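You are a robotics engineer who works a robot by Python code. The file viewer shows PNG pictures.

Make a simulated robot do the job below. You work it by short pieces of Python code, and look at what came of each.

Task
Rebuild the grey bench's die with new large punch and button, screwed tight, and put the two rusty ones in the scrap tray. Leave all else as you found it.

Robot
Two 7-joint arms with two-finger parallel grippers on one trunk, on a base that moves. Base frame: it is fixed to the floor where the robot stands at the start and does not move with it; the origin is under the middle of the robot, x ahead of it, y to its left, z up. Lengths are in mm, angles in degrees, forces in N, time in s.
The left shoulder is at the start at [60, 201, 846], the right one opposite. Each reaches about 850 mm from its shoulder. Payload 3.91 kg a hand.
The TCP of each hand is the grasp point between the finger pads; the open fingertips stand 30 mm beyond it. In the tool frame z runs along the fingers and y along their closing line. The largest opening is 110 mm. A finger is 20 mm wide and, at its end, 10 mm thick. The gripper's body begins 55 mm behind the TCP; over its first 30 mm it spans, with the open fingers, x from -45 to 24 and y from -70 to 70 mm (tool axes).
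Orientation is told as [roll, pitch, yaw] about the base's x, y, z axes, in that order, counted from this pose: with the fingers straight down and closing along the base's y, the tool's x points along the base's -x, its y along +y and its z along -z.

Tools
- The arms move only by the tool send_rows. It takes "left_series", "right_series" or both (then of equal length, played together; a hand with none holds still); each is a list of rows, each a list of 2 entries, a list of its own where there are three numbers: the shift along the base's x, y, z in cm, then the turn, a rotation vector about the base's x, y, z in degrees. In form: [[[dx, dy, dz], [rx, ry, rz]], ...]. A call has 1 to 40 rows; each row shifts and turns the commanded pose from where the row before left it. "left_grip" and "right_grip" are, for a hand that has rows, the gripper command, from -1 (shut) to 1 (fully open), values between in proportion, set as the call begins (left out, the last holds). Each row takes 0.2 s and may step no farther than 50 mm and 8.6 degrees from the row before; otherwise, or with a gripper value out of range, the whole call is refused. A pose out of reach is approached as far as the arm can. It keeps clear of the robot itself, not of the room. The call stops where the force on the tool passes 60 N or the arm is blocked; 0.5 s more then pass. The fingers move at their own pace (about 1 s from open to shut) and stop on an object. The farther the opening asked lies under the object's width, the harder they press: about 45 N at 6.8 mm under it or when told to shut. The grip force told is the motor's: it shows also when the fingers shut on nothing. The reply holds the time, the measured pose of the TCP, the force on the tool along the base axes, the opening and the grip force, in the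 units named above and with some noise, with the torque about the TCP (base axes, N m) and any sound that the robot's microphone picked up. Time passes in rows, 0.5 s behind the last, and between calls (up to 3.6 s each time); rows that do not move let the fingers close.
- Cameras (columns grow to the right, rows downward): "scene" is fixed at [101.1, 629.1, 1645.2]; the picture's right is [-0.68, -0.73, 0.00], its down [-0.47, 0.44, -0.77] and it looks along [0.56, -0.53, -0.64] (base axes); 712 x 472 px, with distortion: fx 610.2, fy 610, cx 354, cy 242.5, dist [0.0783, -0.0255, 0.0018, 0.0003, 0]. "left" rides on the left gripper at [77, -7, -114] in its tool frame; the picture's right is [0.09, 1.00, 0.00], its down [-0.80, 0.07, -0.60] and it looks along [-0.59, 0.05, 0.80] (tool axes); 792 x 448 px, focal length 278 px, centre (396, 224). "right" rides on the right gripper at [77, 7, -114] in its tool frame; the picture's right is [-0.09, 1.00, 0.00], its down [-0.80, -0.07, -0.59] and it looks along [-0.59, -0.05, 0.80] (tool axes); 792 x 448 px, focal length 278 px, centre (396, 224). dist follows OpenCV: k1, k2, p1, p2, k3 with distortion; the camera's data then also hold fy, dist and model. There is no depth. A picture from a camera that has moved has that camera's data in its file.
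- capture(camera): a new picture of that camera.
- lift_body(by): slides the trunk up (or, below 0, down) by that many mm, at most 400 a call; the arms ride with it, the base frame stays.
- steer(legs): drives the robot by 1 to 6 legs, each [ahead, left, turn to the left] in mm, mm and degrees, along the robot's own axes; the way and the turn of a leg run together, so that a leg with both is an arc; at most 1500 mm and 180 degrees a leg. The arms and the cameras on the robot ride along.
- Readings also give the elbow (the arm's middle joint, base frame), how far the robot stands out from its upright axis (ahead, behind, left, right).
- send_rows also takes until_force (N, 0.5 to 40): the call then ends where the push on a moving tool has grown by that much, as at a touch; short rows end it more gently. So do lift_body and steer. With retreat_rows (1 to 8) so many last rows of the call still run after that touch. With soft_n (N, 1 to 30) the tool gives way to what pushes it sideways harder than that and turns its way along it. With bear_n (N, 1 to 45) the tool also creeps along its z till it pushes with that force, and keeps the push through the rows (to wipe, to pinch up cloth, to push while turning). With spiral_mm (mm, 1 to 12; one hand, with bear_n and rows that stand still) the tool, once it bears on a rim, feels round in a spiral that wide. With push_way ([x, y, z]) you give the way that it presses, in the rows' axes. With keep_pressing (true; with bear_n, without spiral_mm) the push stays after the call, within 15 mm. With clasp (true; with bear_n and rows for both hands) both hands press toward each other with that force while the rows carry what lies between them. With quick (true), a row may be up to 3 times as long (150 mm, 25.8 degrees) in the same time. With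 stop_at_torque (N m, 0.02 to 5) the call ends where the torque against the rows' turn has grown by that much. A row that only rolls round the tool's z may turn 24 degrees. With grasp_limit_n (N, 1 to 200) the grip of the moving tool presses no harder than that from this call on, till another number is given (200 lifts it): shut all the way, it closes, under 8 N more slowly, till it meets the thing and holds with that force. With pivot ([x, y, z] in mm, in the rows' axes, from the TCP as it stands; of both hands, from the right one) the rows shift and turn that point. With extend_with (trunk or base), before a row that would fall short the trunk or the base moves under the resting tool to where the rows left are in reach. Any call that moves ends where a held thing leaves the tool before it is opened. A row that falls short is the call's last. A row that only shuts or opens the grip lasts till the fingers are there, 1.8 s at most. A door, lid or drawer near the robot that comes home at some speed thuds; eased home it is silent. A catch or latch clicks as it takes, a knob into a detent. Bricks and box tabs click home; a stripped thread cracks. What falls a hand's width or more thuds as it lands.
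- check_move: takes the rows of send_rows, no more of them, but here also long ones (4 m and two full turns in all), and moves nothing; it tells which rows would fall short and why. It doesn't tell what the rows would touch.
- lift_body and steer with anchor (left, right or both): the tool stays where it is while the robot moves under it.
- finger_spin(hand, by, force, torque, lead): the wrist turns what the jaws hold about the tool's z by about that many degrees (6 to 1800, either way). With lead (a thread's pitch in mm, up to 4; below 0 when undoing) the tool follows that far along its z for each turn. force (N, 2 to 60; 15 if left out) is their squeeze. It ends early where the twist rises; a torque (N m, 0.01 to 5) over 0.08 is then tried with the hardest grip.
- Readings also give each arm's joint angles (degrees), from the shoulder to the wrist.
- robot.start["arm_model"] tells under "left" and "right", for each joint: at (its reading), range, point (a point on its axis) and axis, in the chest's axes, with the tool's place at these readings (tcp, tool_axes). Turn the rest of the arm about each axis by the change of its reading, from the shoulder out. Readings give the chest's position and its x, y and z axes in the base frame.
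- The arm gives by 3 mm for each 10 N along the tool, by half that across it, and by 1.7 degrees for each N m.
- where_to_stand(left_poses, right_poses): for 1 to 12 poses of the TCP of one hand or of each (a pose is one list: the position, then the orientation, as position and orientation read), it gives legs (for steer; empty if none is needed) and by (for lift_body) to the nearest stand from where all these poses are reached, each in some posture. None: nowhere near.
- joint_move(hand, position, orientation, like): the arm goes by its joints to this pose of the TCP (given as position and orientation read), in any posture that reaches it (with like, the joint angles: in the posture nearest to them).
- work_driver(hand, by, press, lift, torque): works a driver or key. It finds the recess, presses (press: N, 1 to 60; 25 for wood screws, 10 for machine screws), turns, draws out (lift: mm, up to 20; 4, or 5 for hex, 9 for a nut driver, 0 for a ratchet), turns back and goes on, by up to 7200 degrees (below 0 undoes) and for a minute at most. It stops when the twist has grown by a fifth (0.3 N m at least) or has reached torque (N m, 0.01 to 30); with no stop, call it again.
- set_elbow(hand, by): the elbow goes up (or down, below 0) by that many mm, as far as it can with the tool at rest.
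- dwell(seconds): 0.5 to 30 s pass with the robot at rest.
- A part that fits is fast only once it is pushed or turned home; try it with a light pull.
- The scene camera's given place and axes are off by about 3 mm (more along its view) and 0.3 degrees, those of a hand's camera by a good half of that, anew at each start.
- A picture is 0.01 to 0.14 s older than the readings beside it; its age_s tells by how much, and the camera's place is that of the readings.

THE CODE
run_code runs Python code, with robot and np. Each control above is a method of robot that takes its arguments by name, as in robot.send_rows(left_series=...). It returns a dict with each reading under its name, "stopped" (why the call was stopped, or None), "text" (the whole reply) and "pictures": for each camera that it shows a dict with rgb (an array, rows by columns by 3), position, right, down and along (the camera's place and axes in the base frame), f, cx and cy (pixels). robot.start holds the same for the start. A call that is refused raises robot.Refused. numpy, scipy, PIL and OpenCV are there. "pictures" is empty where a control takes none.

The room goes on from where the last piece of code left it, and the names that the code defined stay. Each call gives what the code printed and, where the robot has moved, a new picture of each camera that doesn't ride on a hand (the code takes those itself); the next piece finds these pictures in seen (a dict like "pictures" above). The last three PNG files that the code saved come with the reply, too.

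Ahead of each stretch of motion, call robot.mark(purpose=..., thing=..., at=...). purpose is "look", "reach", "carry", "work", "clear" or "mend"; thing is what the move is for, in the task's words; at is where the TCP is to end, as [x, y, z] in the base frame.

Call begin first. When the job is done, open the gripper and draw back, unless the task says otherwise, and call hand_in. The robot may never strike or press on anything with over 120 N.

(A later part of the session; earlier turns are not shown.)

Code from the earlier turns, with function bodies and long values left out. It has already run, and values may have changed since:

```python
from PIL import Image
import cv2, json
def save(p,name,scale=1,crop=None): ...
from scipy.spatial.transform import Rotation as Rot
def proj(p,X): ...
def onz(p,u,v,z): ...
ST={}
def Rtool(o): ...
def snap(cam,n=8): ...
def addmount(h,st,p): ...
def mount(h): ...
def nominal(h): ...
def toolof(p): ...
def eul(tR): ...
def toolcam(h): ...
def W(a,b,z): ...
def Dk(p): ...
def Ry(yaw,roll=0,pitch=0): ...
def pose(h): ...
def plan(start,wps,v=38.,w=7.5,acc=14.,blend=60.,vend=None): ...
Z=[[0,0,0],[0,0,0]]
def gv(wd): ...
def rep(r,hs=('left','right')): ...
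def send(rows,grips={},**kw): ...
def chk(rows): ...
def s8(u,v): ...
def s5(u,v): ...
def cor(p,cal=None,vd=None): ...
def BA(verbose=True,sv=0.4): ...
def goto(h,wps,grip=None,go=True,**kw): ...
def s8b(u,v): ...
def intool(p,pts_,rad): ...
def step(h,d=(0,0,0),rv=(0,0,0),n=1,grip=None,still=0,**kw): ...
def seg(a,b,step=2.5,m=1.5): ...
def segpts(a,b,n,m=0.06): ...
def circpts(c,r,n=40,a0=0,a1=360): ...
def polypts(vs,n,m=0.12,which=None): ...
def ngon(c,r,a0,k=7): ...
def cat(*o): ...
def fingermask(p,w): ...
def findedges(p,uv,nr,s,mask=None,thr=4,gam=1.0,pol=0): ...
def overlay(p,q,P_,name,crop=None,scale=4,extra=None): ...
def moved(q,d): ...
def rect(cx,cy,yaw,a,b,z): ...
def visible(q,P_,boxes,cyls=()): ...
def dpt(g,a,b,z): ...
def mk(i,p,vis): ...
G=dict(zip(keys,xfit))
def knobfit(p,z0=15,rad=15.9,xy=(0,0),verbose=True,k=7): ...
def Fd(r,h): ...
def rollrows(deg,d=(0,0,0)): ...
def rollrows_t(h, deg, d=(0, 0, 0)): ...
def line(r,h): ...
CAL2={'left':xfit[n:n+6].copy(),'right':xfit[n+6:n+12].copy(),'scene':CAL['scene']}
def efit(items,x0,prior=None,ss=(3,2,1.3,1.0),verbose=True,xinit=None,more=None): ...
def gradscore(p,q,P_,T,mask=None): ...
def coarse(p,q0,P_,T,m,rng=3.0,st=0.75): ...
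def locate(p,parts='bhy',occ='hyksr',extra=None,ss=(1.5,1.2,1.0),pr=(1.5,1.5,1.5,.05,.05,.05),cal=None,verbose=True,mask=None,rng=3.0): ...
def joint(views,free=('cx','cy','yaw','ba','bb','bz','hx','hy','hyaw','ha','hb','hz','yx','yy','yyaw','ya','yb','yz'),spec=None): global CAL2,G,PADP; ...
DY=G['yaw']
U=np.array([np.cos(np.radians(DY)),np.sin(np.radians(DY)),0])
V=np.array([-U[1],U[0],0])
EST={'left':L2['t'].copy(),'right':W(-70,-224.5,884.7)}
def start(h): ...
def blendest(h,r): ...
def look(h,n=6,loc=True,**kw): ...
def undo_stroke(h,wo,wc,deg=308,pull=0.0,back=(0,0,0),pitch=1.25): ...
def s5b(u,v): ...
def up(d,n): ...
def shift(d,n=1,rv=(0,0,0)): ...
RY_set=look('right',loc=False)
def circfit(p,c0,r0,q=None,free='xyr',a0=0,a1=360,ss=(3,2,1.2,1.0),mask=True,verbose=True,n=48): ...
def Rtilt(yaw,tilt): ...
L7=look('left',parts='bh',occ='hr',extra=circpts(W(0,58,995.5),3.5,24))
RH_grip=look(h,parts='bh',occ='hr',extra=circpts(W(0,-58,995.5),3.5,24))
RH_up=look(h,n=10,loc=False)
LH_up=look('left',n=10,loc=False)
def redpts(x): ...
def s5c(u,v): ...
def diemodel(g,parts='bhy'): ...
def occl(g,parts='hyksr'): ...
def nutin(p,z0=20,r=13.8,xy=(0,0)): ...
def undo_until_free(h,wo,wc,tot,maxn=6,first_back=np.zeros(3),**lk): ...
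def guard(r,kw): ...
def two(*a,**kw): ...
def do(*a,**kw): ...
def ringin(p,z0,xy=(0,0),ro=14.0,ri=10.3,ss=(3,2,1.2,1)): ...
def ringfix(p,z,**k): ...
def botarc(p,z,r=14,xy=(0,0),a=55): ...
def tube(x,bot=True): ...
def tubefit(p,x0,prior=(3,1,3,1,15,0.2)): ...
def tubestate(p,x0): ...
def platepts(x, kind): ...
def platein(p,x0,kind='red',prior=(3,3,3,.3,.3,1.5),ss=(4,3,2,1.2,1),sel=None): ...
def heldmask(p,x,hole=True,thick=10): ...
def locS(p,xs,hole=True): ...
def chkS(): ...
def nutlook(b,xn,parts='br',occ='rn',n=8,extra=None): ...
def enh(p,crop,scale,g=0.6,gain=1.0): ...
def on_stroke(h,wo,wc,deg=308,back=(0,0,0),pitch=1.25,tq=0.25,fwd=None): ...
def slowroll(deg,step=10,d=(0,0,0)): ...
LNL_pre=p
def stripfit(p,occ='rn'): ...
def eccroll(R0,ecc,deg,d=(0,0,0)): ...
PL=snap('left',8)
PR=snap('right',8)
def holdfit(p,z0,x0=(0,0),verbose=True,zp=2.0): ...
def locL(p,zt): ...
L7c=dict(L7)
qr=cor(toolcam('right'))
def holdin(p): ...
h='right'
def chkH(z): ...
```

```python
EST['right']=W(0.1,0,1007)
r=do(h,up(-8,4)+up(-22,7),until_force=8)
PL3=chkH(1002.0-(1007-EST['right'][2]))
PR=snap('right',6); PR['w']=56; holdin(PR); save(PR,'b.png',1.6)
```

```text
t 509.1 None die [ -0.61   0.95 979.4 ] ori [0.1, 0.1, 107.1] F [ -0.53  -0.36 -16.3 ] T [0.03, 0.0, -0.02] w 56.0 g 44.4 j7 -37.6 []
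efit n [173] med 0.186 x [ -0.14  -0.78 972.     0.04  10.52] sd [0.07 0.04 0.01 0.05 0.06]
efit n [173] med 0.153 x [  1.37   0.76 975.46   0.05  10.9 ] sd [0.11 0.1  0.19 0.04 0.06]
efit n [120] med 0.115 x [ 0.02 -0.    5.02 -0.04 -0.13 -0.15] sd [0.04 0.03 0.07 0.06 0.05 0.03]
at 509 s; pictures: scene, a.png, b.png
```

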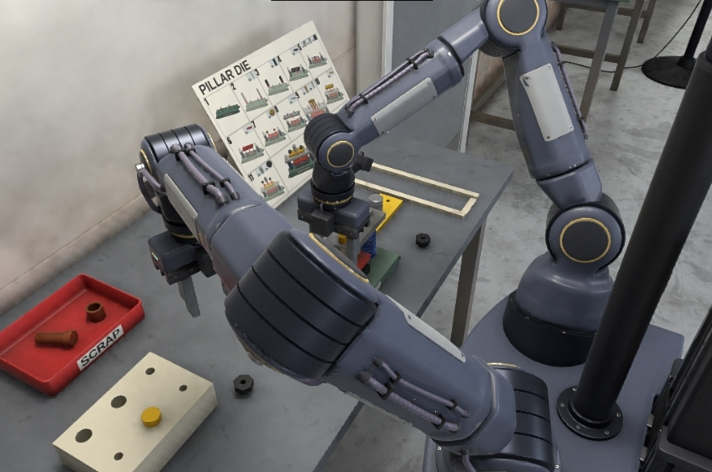

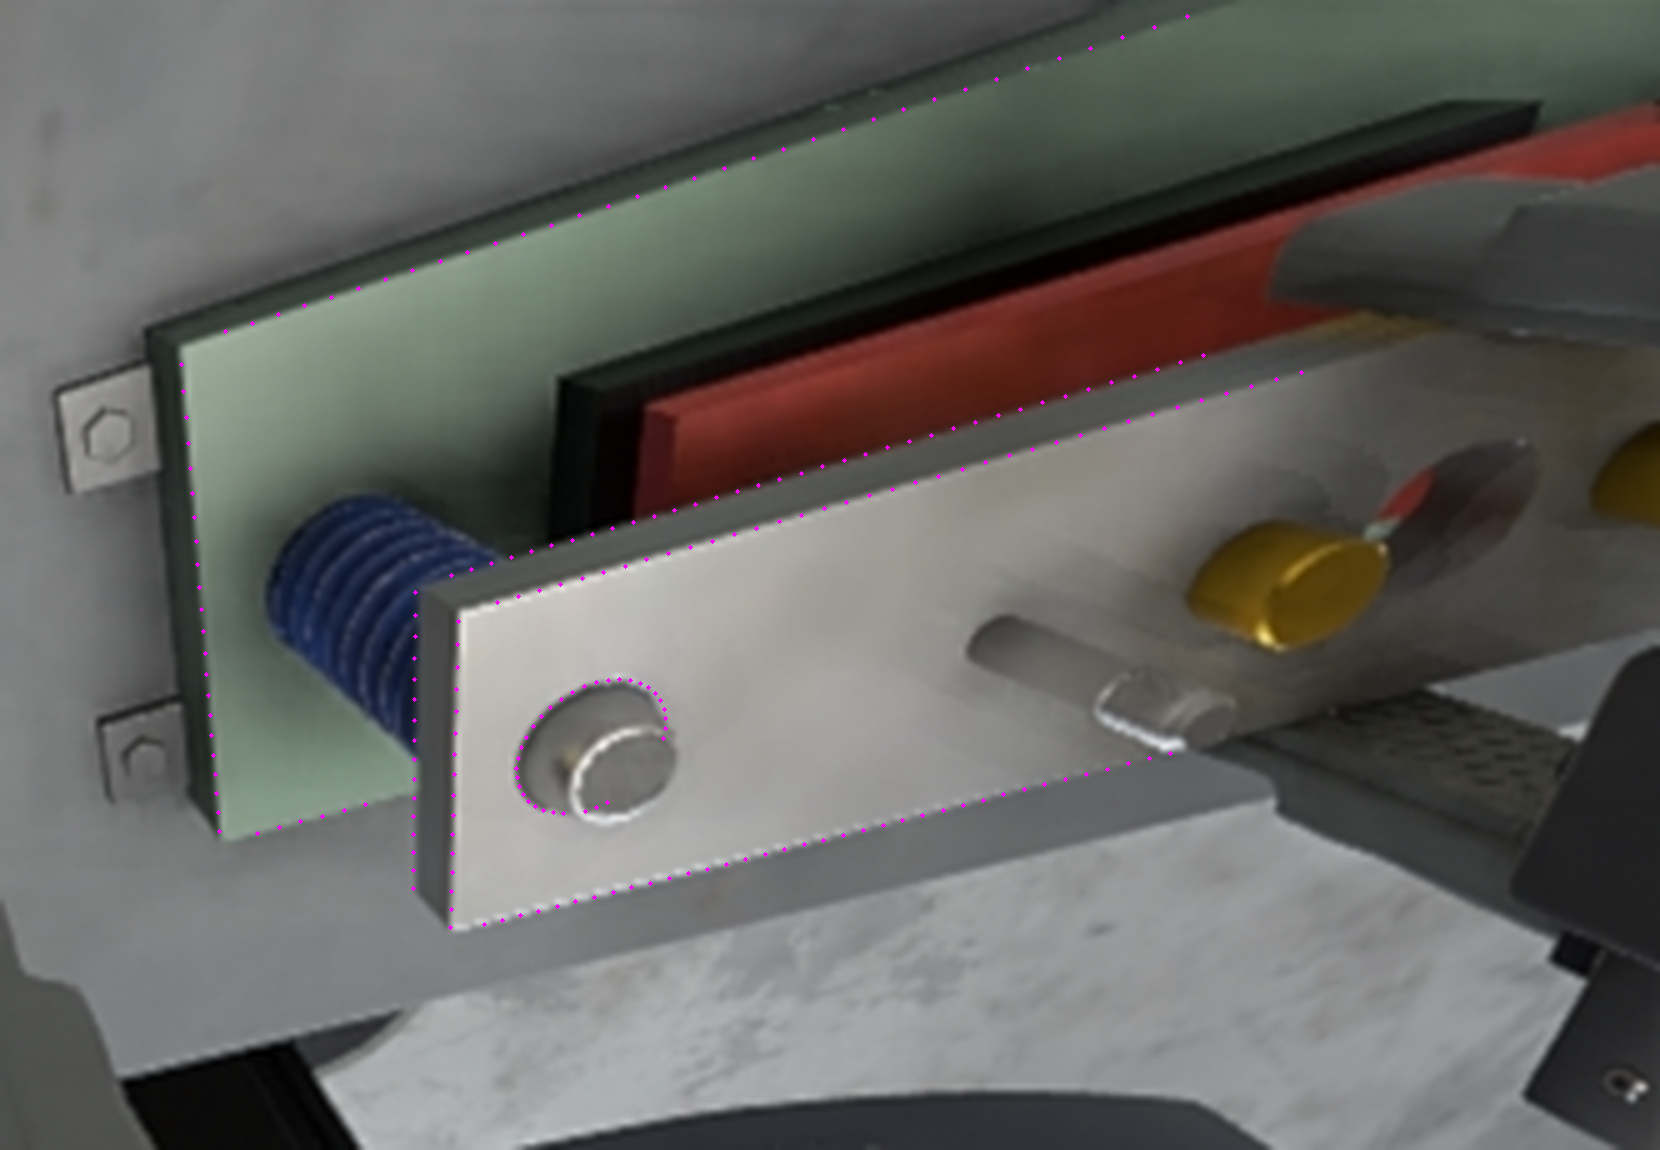

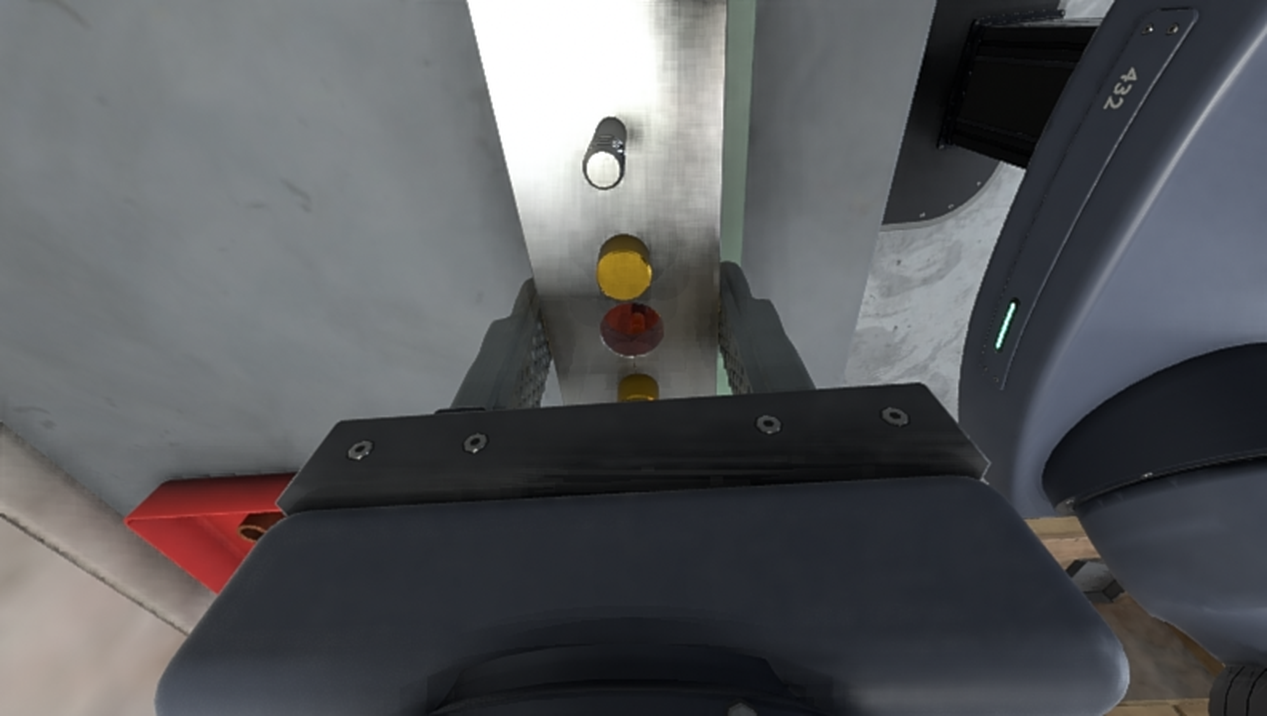

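```python
r=do(h,up(-19,12),until_force=13)
PL4=chkH(960.2)
PR=snap('right',8); PR['w']=56; holdin(PR)
c=(330,90,470,270)
Image.fromarray(np.hstack([enh(RH_grip,c,6,0.9),enh(PR,c,6,0.9)])).save('b.png')
c=(560,40,792,220)
Image.fromarray(np.hstack([enh(L7,c,4,0.9),enh(PL4,c,4,0.9)])).save('a.png')
```

```text
t 512.2 stopped in row 12 (right hand): the force on the tool changed by as much as was asked; the commanded pose now lies on the row's line, as far along as the tool got die [  1.1    2.09 965.6 ] ori [0.0, 0.2, 107.1] F [ -1.01   1.15 -13.4 ] T [-0.06, -0.03, -0.03] w 56.0 g 44.9 j7 -36.1 []
efit n [180] med 0.199 x [  1.17   0.4  960.2    0.13  10.98] sd [0.07 0.05 0.01 0.05 0.06]
efit n [179] med 0.139 x [  1.8    1.16 961.98  -0.01  10.99] sd [0.11 0.1  0.21 0.05 0.05]
efit n [120] med 0.107 x [-0.05 -0.06  5.04 -0.1  -0.19 -0.08] sd [0.04 0.03 0.07 0.06 0.05 0.03]
at 512 s; pictures: scene, b.png, a.png
```

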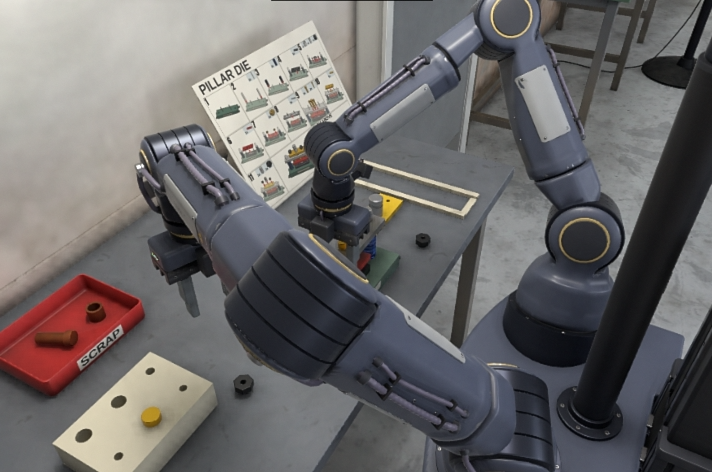

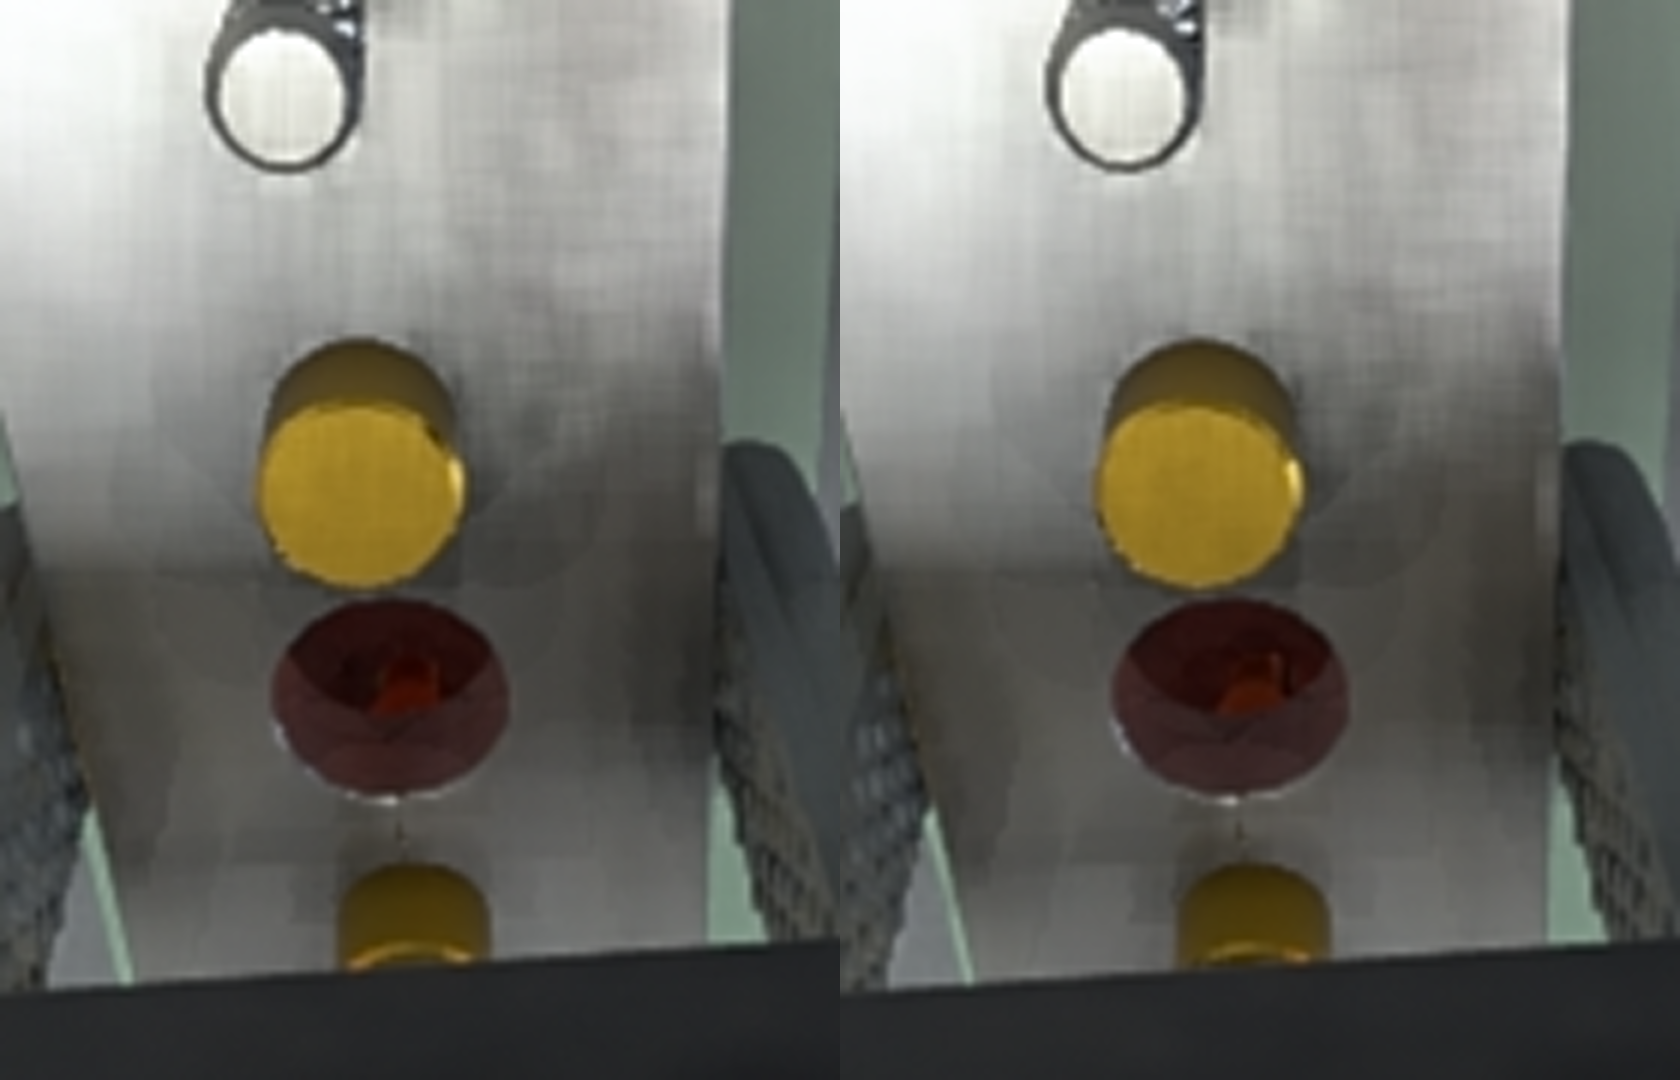

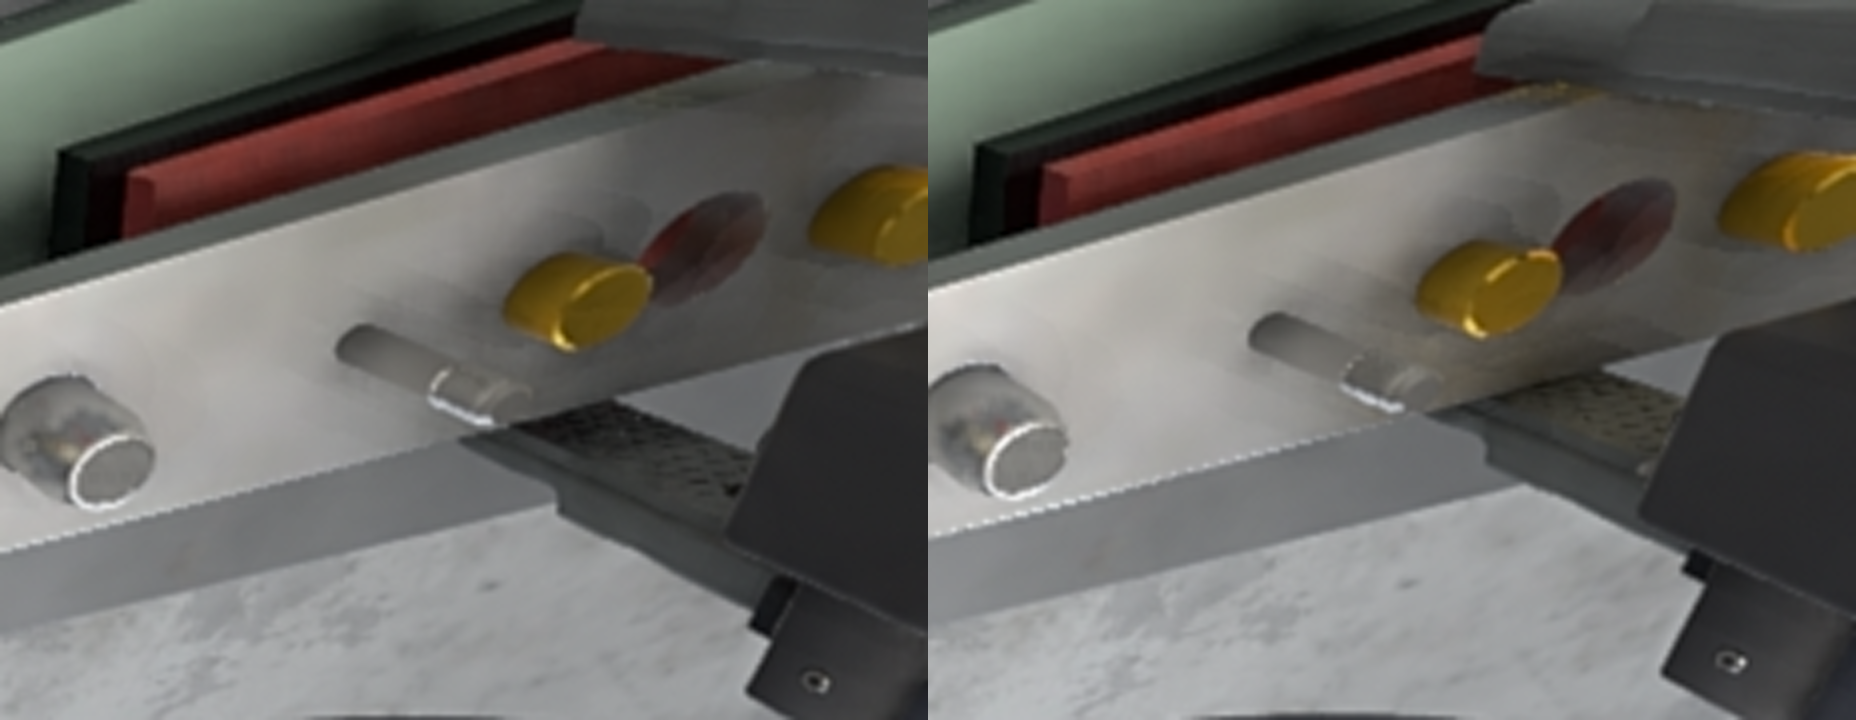

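```python
def locRH(p):
    m=np.zeros((448,792),np.uint8)
    B=np.array([[a,b,c_] for a in(-135,100) for b in(-28.6,28.6) for c_ in(5,20)])
    cv2.fillConvexPoly(m,cv2.convexHull(np.round(proj(qr,B)-0.5).astype(np.int32)),1)
    locate(p,parts='b',occ='',mask=m,rng=3.0,pr=(1.5,1.5,0.7,.05,.05,.05))
    return p
a=dict(RH_grip); locRH(a); b=dict(PR); locRH(b)
# direct comparison of base edge positions
for pp in (RH_grip,PR):
    out=[]
    for row in (10,60,110,150):
        prof=pp['flt'][row-2:row+3].mean(0); g=prof[:,1]-0.5*(prof[:,0]+prof[:,2]); d=np.gradient(g)
        seg=slice(462,500); i=np.argmin(d[seg])+462; w_=-d[i-2:i+3]; out.append(round(float((np.arange(i-2,i+3)*w_).sum()/w_.sum()),2))
    print(out)
overlay(b,b['q'],b['used'],'a.png',(250,0,550,270),5)
```

```text
located n 46 med 0.079 d [-0.21 -0.06  0.93 -0.   -0.   -0.03] sd [0.45 1.43 0.12] tool die [  0.08  -0.23 965.29] [ -0.06   0.04 107.04]
located n 33 med 0.072 d [ 0.29  0.09  0.26  0.    0.   -0.02] sd [0.45 1.43 0.15] tool die [  1.14   0.97 965.63] [  0.01   0.02 107.04]
[476.73, 473.18, 469.86, 467.16]
[478.02, 474.66, 471.14, 468.19]
at 512 s; pictures: a.png
```

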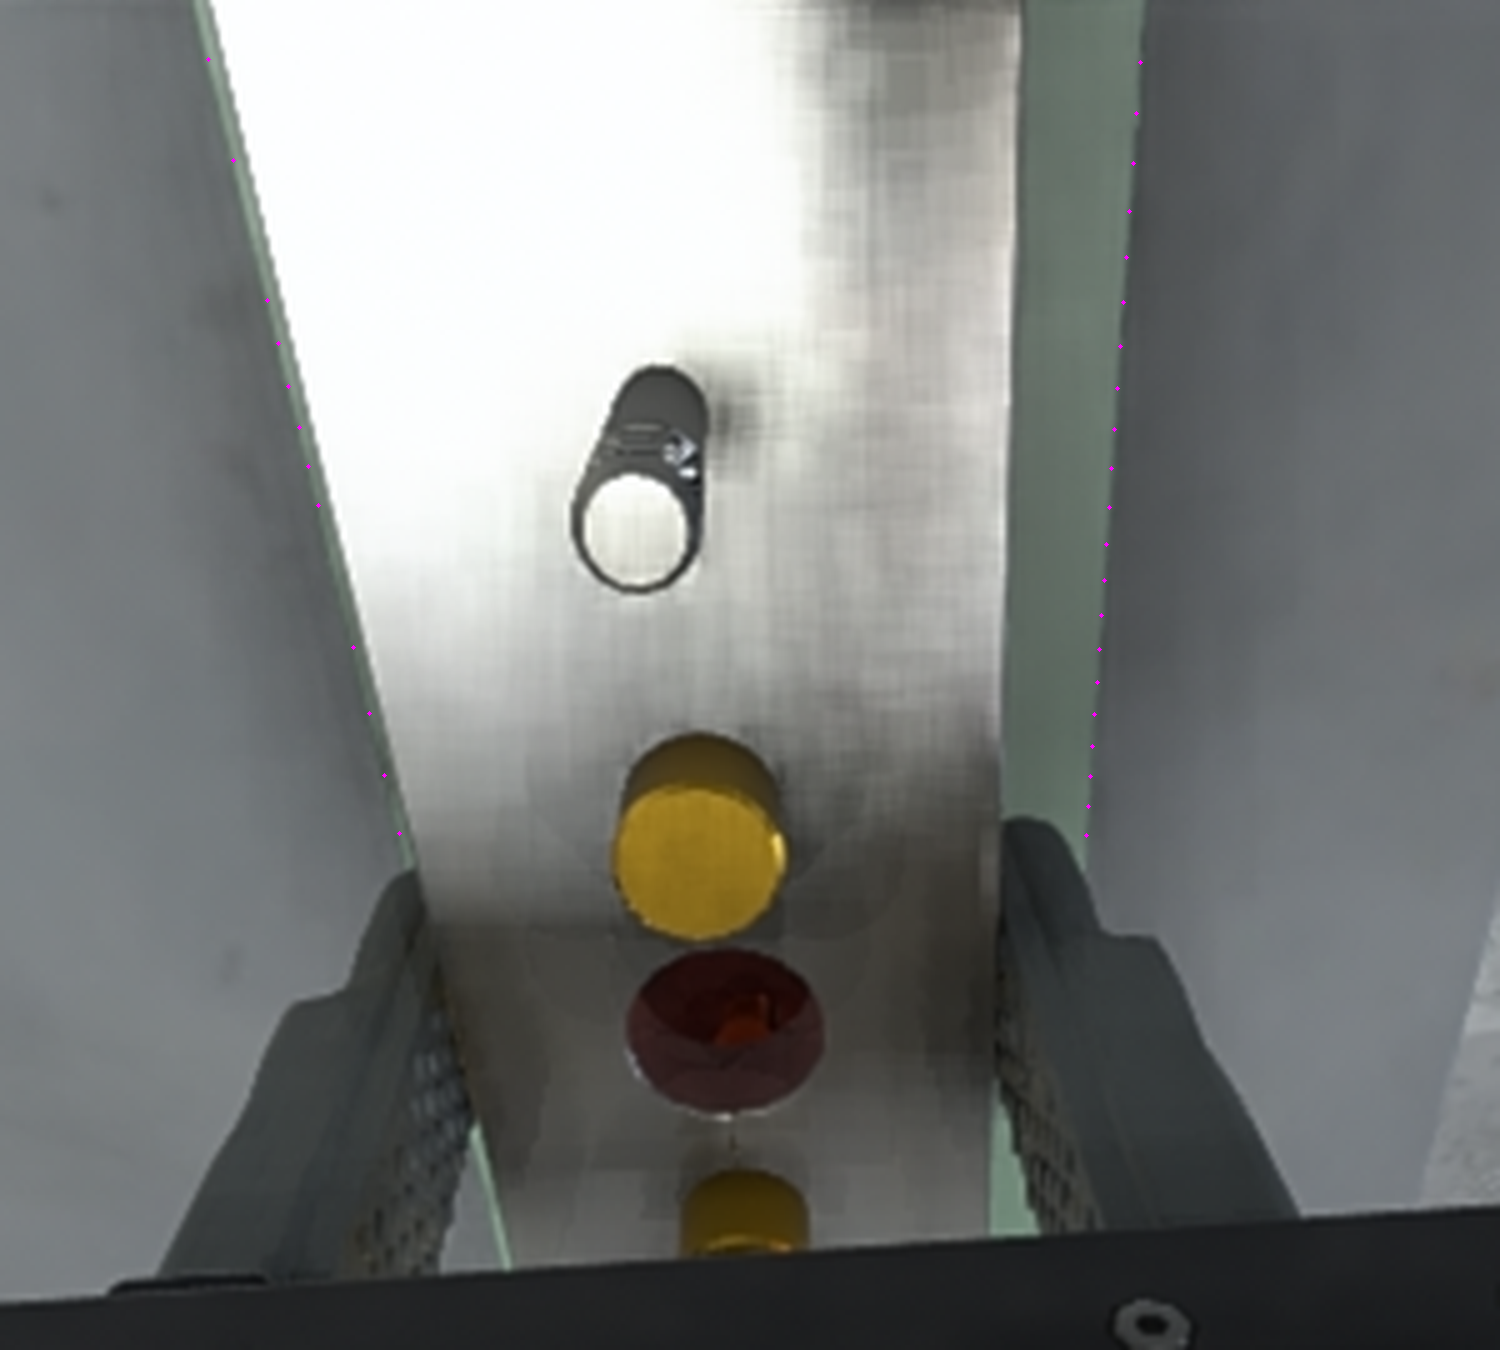

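```python
r=do(h,shift(-1.2*U-0.45*V,2))
PL4=chkH(960.2)
PR=snap('right',6); PR['w']=56; b=locRH(dict(PR))
```

```text
t 512.8 None die [ -0.12   0.48 965.5 ] ori [0.0, 0.1, 107.2] F [  0.2    0.99 -13.4 ] T [-0.31, -0.08, 0.02] w 56.0 g 44.6 j7 -36.1 []
efit n [177] med 0.175 x [  0.48  -0.16 960.2    0.17  10.99] sd [0.07 0.04 0.01 0.05 0.05]
efit n [177] med 0.131 x [  0.96   0.34 961.35   0.11  10.98] sd [0.11 0.1  0.21 0.05 0.06]
located n 45 med 0.071 d [-0.41 -0.13  0.47 -0.01 -0.   -0.03] sd [0.45 1.43 0.12] tool die [  0.48   0.28 965.38] [  0.01   0.08 107.15]
at 513 s; pictures: scene, a.png
```

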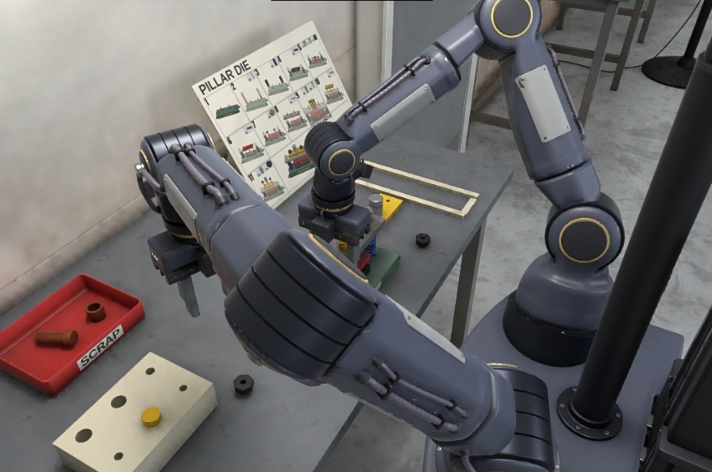

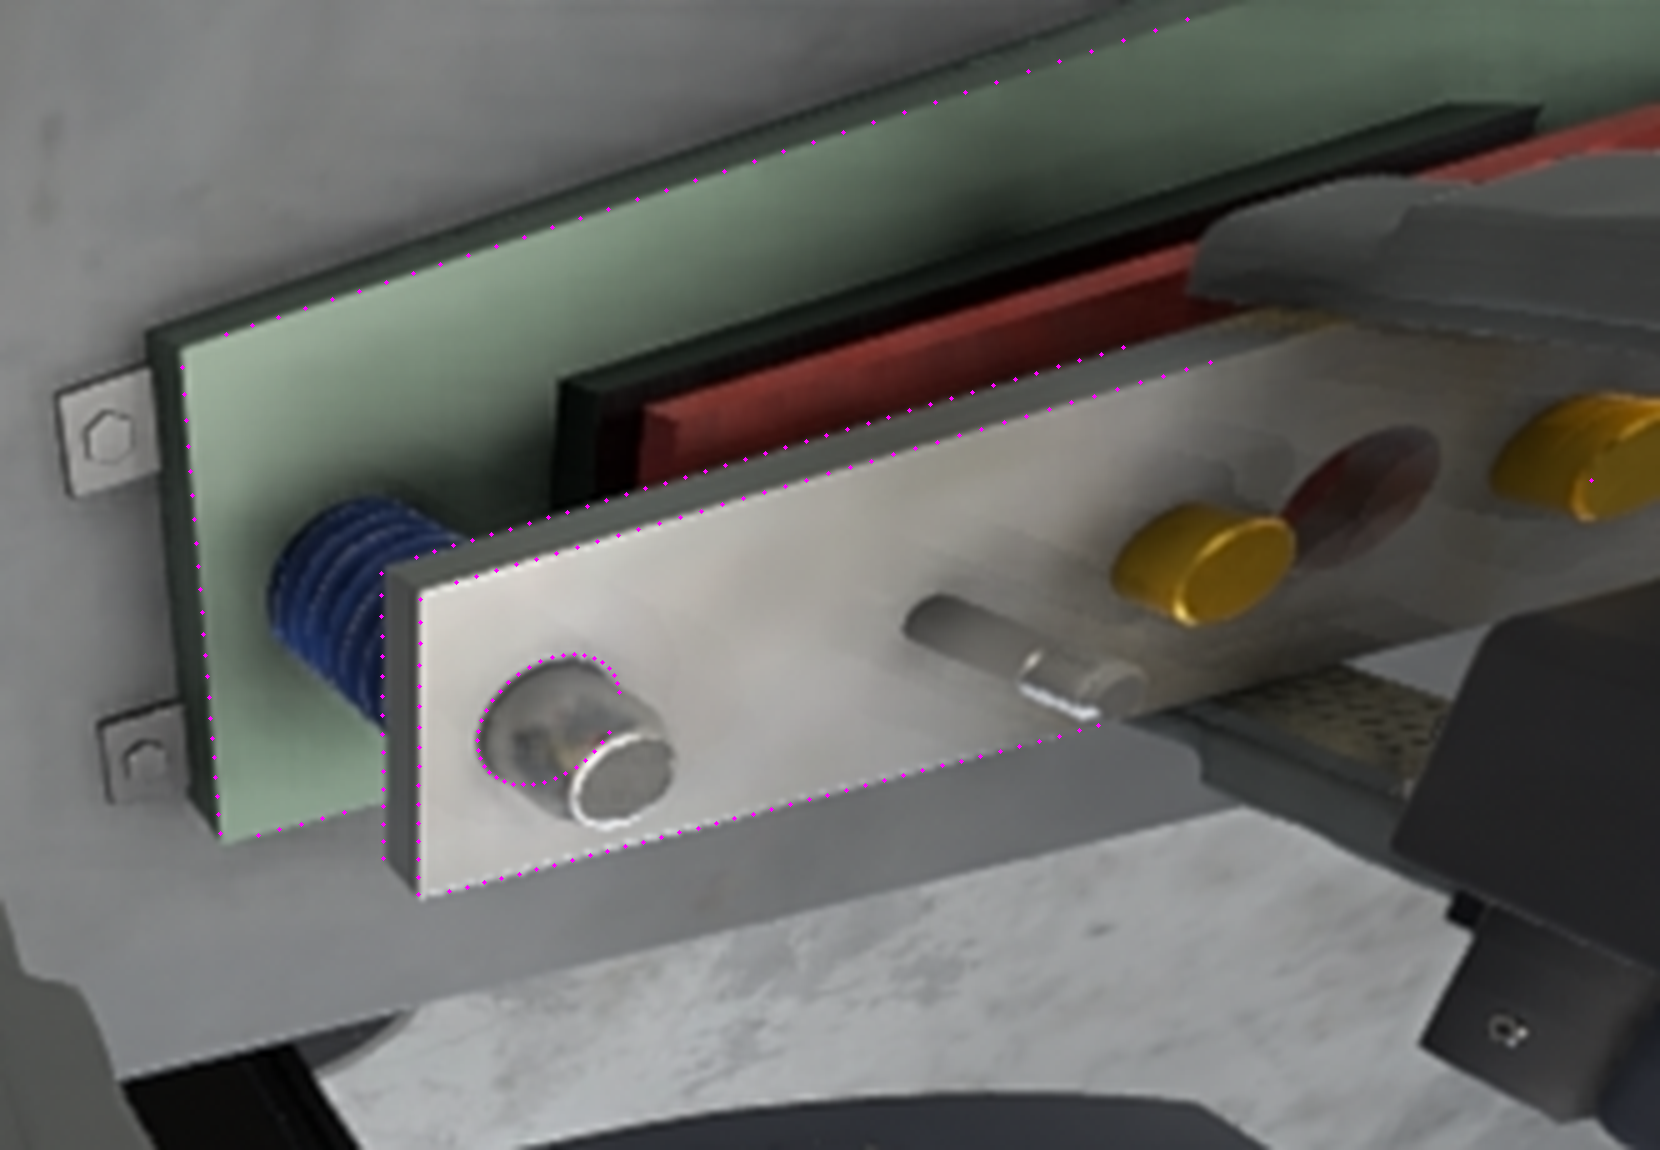

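```python
r=do(h,shift(-0.55*U,1,(0,0,-0.1))+[Z]+up(-2.5,2))
PL4=chkH(960.2)
PR=snap('right',6); PR['w']=56; b=locRH(dict(PR))
```

```text
t 513.7 None die [ -1.04   1.6  965.4 ] ori [0.0, 0.1, 107.2] F [-0.37 -0.2  -7.7 ] T [-0.32, -0.19, -0.09] w 56.0 g 45.0 j7 -36.0 []
efit n [179] med 0.174 x [ -0.65  -0.26 960.2    0.13  10.88] sd [0.07 0.04 0.01 0.05 0.06]
efit n [178] med 0.131 x [ -0.1    0.29 961.52   0.08  10.9 ] sd [0.12 0.11 0.22 0.05 0.06]
located n 45 med 0.1 d [-0.81 -0.25  0.35  0.    0.   -0.04] sd [0.45 1.43 0.12] tool die [ -0.71  -0.24 965.51] [ -0.05   0.11 107.09]
at 514 s; pictures: scene, a.png
```

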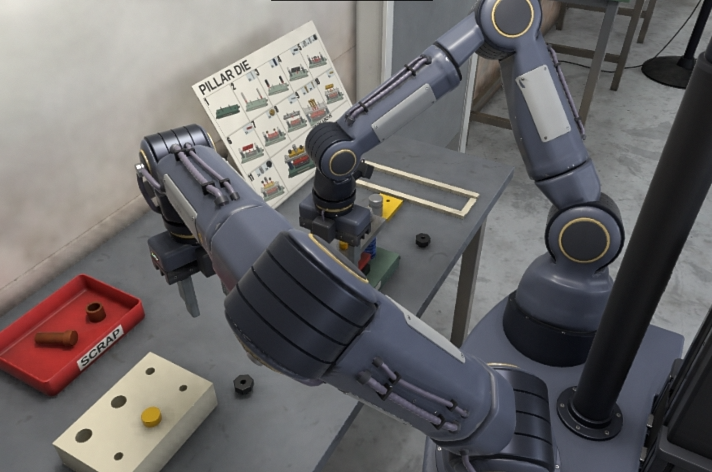

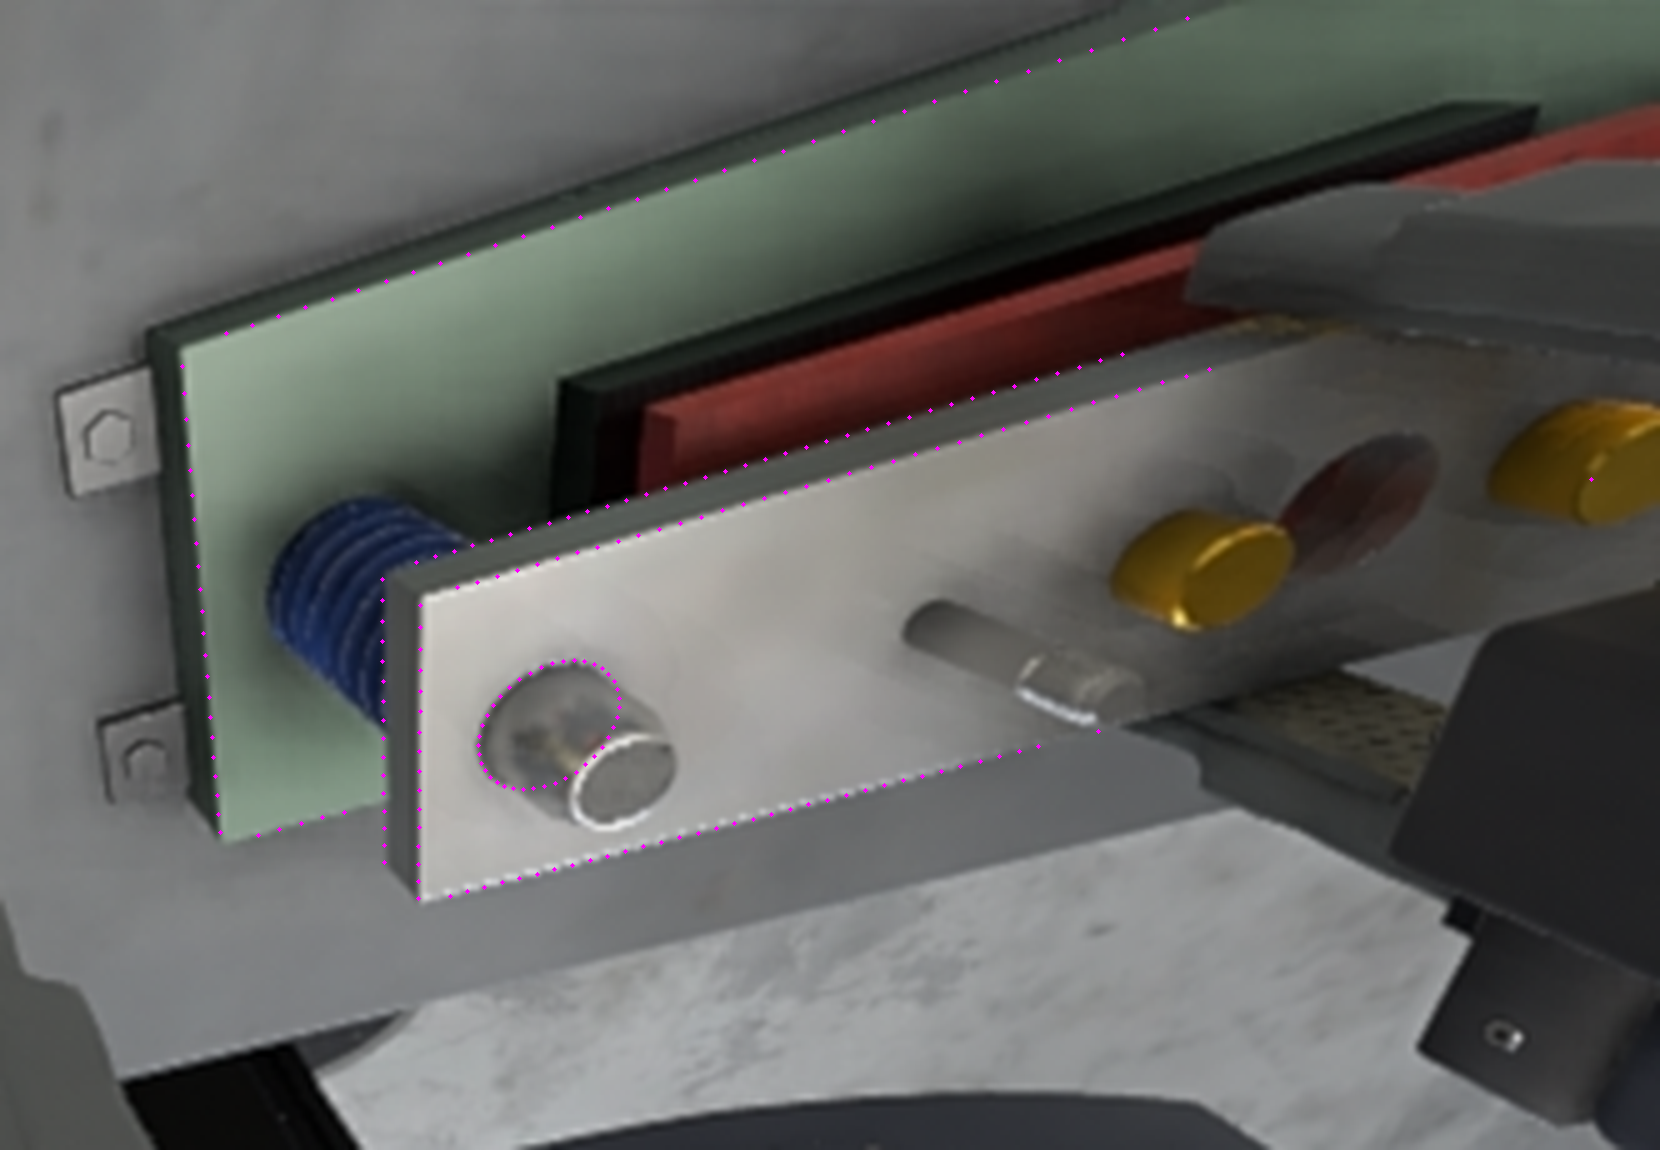

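```python
EST['right']=W(-0.7,-0.3,965.3)
pl=dict(PL4); 
c0=W(78,372,912.3)
uv=proj(pl['q'],np.array([c0])); print(uv)
g=onz(pl['q'],np.array([266.0,124.0]),912.3) if True else None
print(Dk(g))
xp=circfit(pl,np.r_[g[:2],912.3],13.0,free='xyr')
p2=dict(LNL_pre); print(proj(p2['q'],np.array([xp[:3]])))
x2=circfit(p2,xp[:3],13.0,free='xyr')
overlay(pl,pl['q'],circpts(xp[:3],xp[3],40)[0],'a.png',(190,60,390,190),6)
overlay(p2,p2['q'],circpts(xp[:3],13,40)[0],'b.png',(600,260,750,360),7)
print(Dk(EST['left']),Dk(pl['t']), Dk(toolof(RY_set)[0]))
save(RY_set,'c.png',1.4)
```

```text
[[266.04 127.66]]
Traceback (most recent call last):
  File "code121", line 5, in <module>
    g=onz(pl['q'],np.array([266.0,124.0]),912.3) if True else None
      ~~~^^^^^^^^^^^^^^^^^^^^^^^^^^^^^^^^^^^^^^^
TypeError: onz() missing 1 required positional argument: 'z'
at 514 s; pictures: none, as the robot has not moved
```

```python
g=onz(pl['q'],266.0,124.0,912.3)
print(Dk(g))
xp=circfit(pl,np.r_[g[:2],912.3],13.0,free='xyr')
p2=dict(LNL_pre); print(proj(p2['q'],np.array([xp[:3]])))
x2=circfit(p2,xp[:3],13.0,free='xyr')
overlay(pl,pl['q'],circpts(xp[:3],xp[3],40)[0],'a.png',(190,60,390,190),6)
overlay(p2,p2['q'],circpts(xp[:3],13,40)[0],'b.png',(600,260,750,360),7)
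print(Dk(EST['left']),Dk(pl['t']), Dk(toolof(RY_set)[0]))
save(RY_set,'c.png',1.4)
```

```text
[ 81.05 370.11 912.3 ]
circle [ 80.24 371.43 912.3 ] r 12.7 n 48 med 0.17 sd [0.07 0.07 0.   0.05]
[[668.07 316.48]]
circle [ 81.5  377.45 912.3 ] r 12.51 n 48 med 0.11 sd [0.06 0.08 0.   0.05]
[  49.16  248.96 1069.56] [  49.39  249.34 1069.63] [  56.51 -255.16  879.26]
at 514 s; pictures: a.png, b.png, c.png
```

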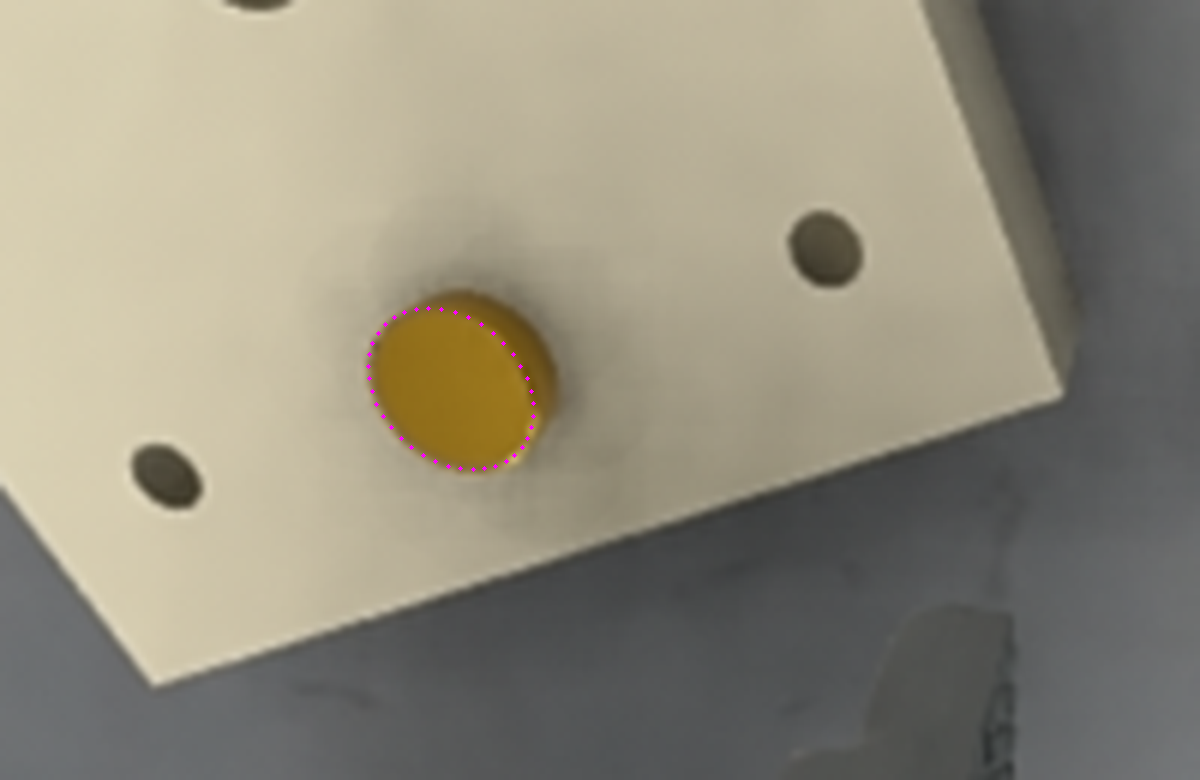

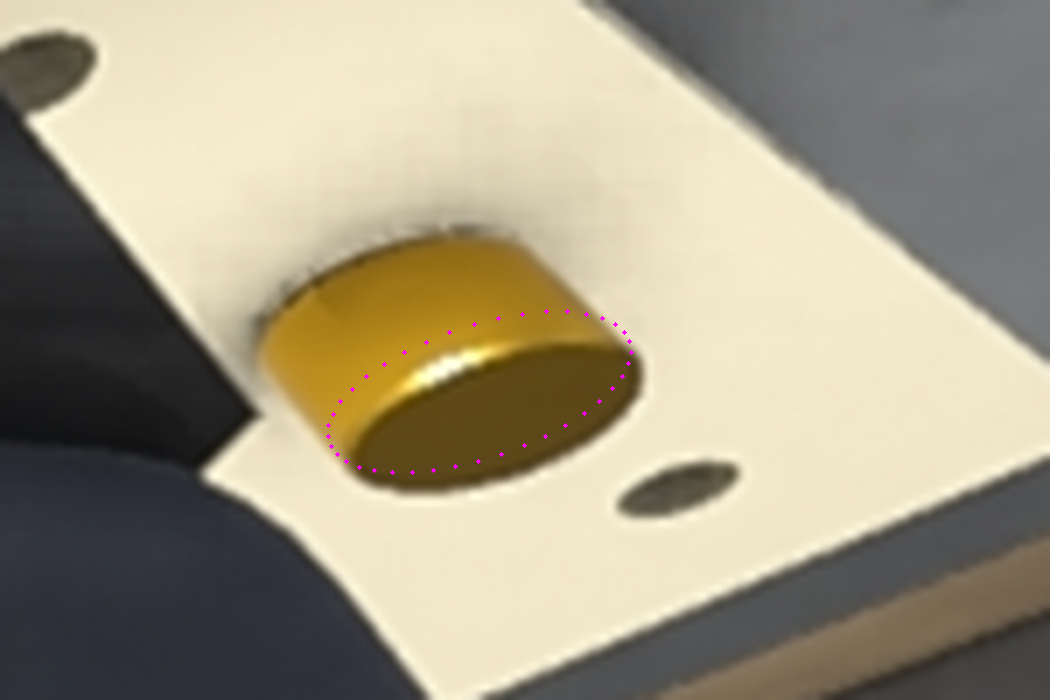

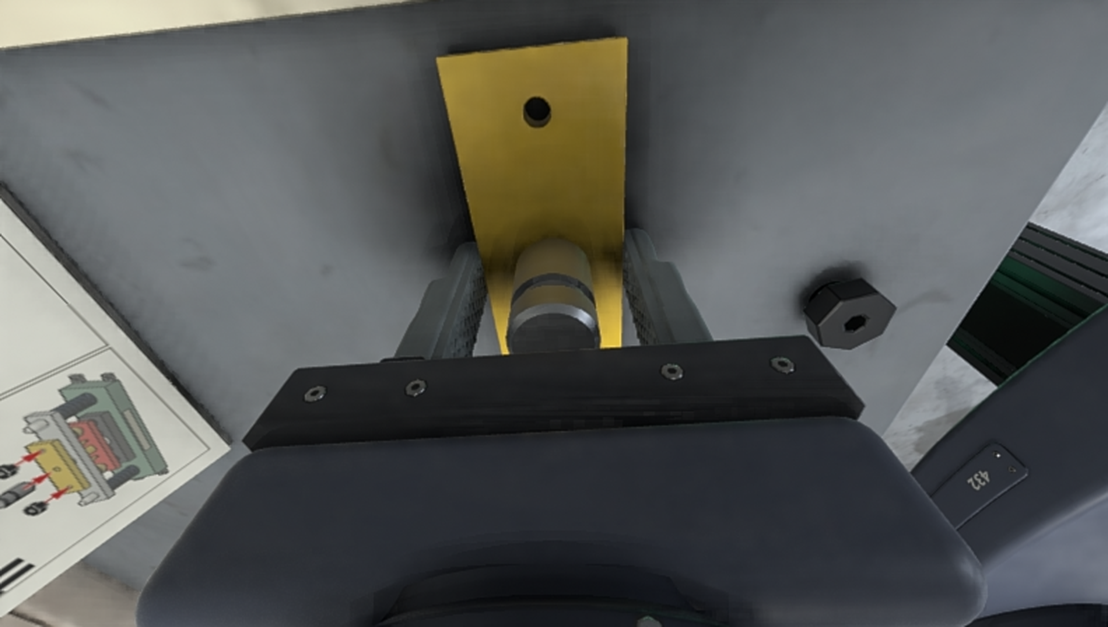

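```python
robot.mark(purpose='clear',thing='punch holder plate',at=W(-0.7,-0.3,1035).tolist())
r=do('right',[Z]*2,72)
PL5=chkH(960.2)
EST['left']=PL5['t'].copy(); EST['right']=EST['right']+[0,0,-2]
robot.mark(purpose='reach',thing='new large punch',at=W(80.5,371,934).tolist())
wr=[(W(-0.7,-0.3,1040),Ry(DY+90),25),(W(56.2,-255,1030),Ry(DY+90),50),(W(56.2,-255,925),Ry(DY+90))]
wl=[(W(80.5,371,1010),Ry(-95),30),(W(80.5,371,965),Ry(DY-90))]
rows=two(wr,wl,go=False,pl=dict(v=30,w=8.2),pr=dict(v=32))
r=two(wr,wl,gl=40,pl=dict(v=30,w=8.2),pr=dict(v=32))
p=snap('left',8); p['w']=ST['left_grip_width']; PR=snap('right',8); PR['w']=ST['right_grip_width']
save(p,'a.png',1.6); save(PR,'b.png',1.6)
```

```text
t 515.5 None die [ -0.56   1.45 965.8 ] ori [0.0, 0.0, 107.2] F [0.15 0.16 0.2 ] T [-0.02, 0.02, 0.01] w 71.8 g 0.2 j7 -36.1 []
   mean F [-0.29 -0.17 -3.73]
efit n [180] med 0.186 x [ -0.52  -0.32 960.2    0.04  10.84] sd [0.07 0.04 0.01 0.05 0.05]
efit n [179] med 0.129 x [  0.17   0.34 961.92  -0.04  10.95] sd [0.11 0.1  0.21 0.04 0.06]
{'right': 16, 'left': 16}
16 rows: every row is in reach
t 519.3 stopped: None ["left joints allow a turn about the tool's z of: [100.0, -320.0]", "right joints allow a turn about the tool's z of: [320.0, -110.0]"]
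  right pos [828.5, -123.0, 924.9] die [  56.36 -255.51  924.9 ] ori [0.1, 0.0, 107.2] F(die) [-0.71  0.74  0.2 ] T [-0.02, -0.01, 0.02] w 71.8 g 0.1 
     j [21.5, 30.6, 17.2, 96.0, -34.8, 57.2, -76.6] elb [599.3, -254.3, 1299.7]
  left pos [667.7, 482.1, 965.4] die [ 80.43 370.13 965.4 ] ori [0.0, 0.1, -73.0] F(die) [-0.41  0.02  0.1 ] T [0.03, 0.01, -0.01] w 39.8 g 0.1 
     j [22.7, 30.9, 19.5, 86.1, -33.1, 66.1, -82.2] elb [383.7, 434.0, 1301.1]
    right est [  56.2 -255.   925. ] cam-pose die [  56.12 -255.49  924.4 ] [  0.17   0.06 107.17]
    left est [ 80.5 371.  965. ] cam-pose die [ 79.11 371.04 966.14] [ -0.07   0.19 -72.95]
at 519 s; pictures: scene, a.png, b.png
```

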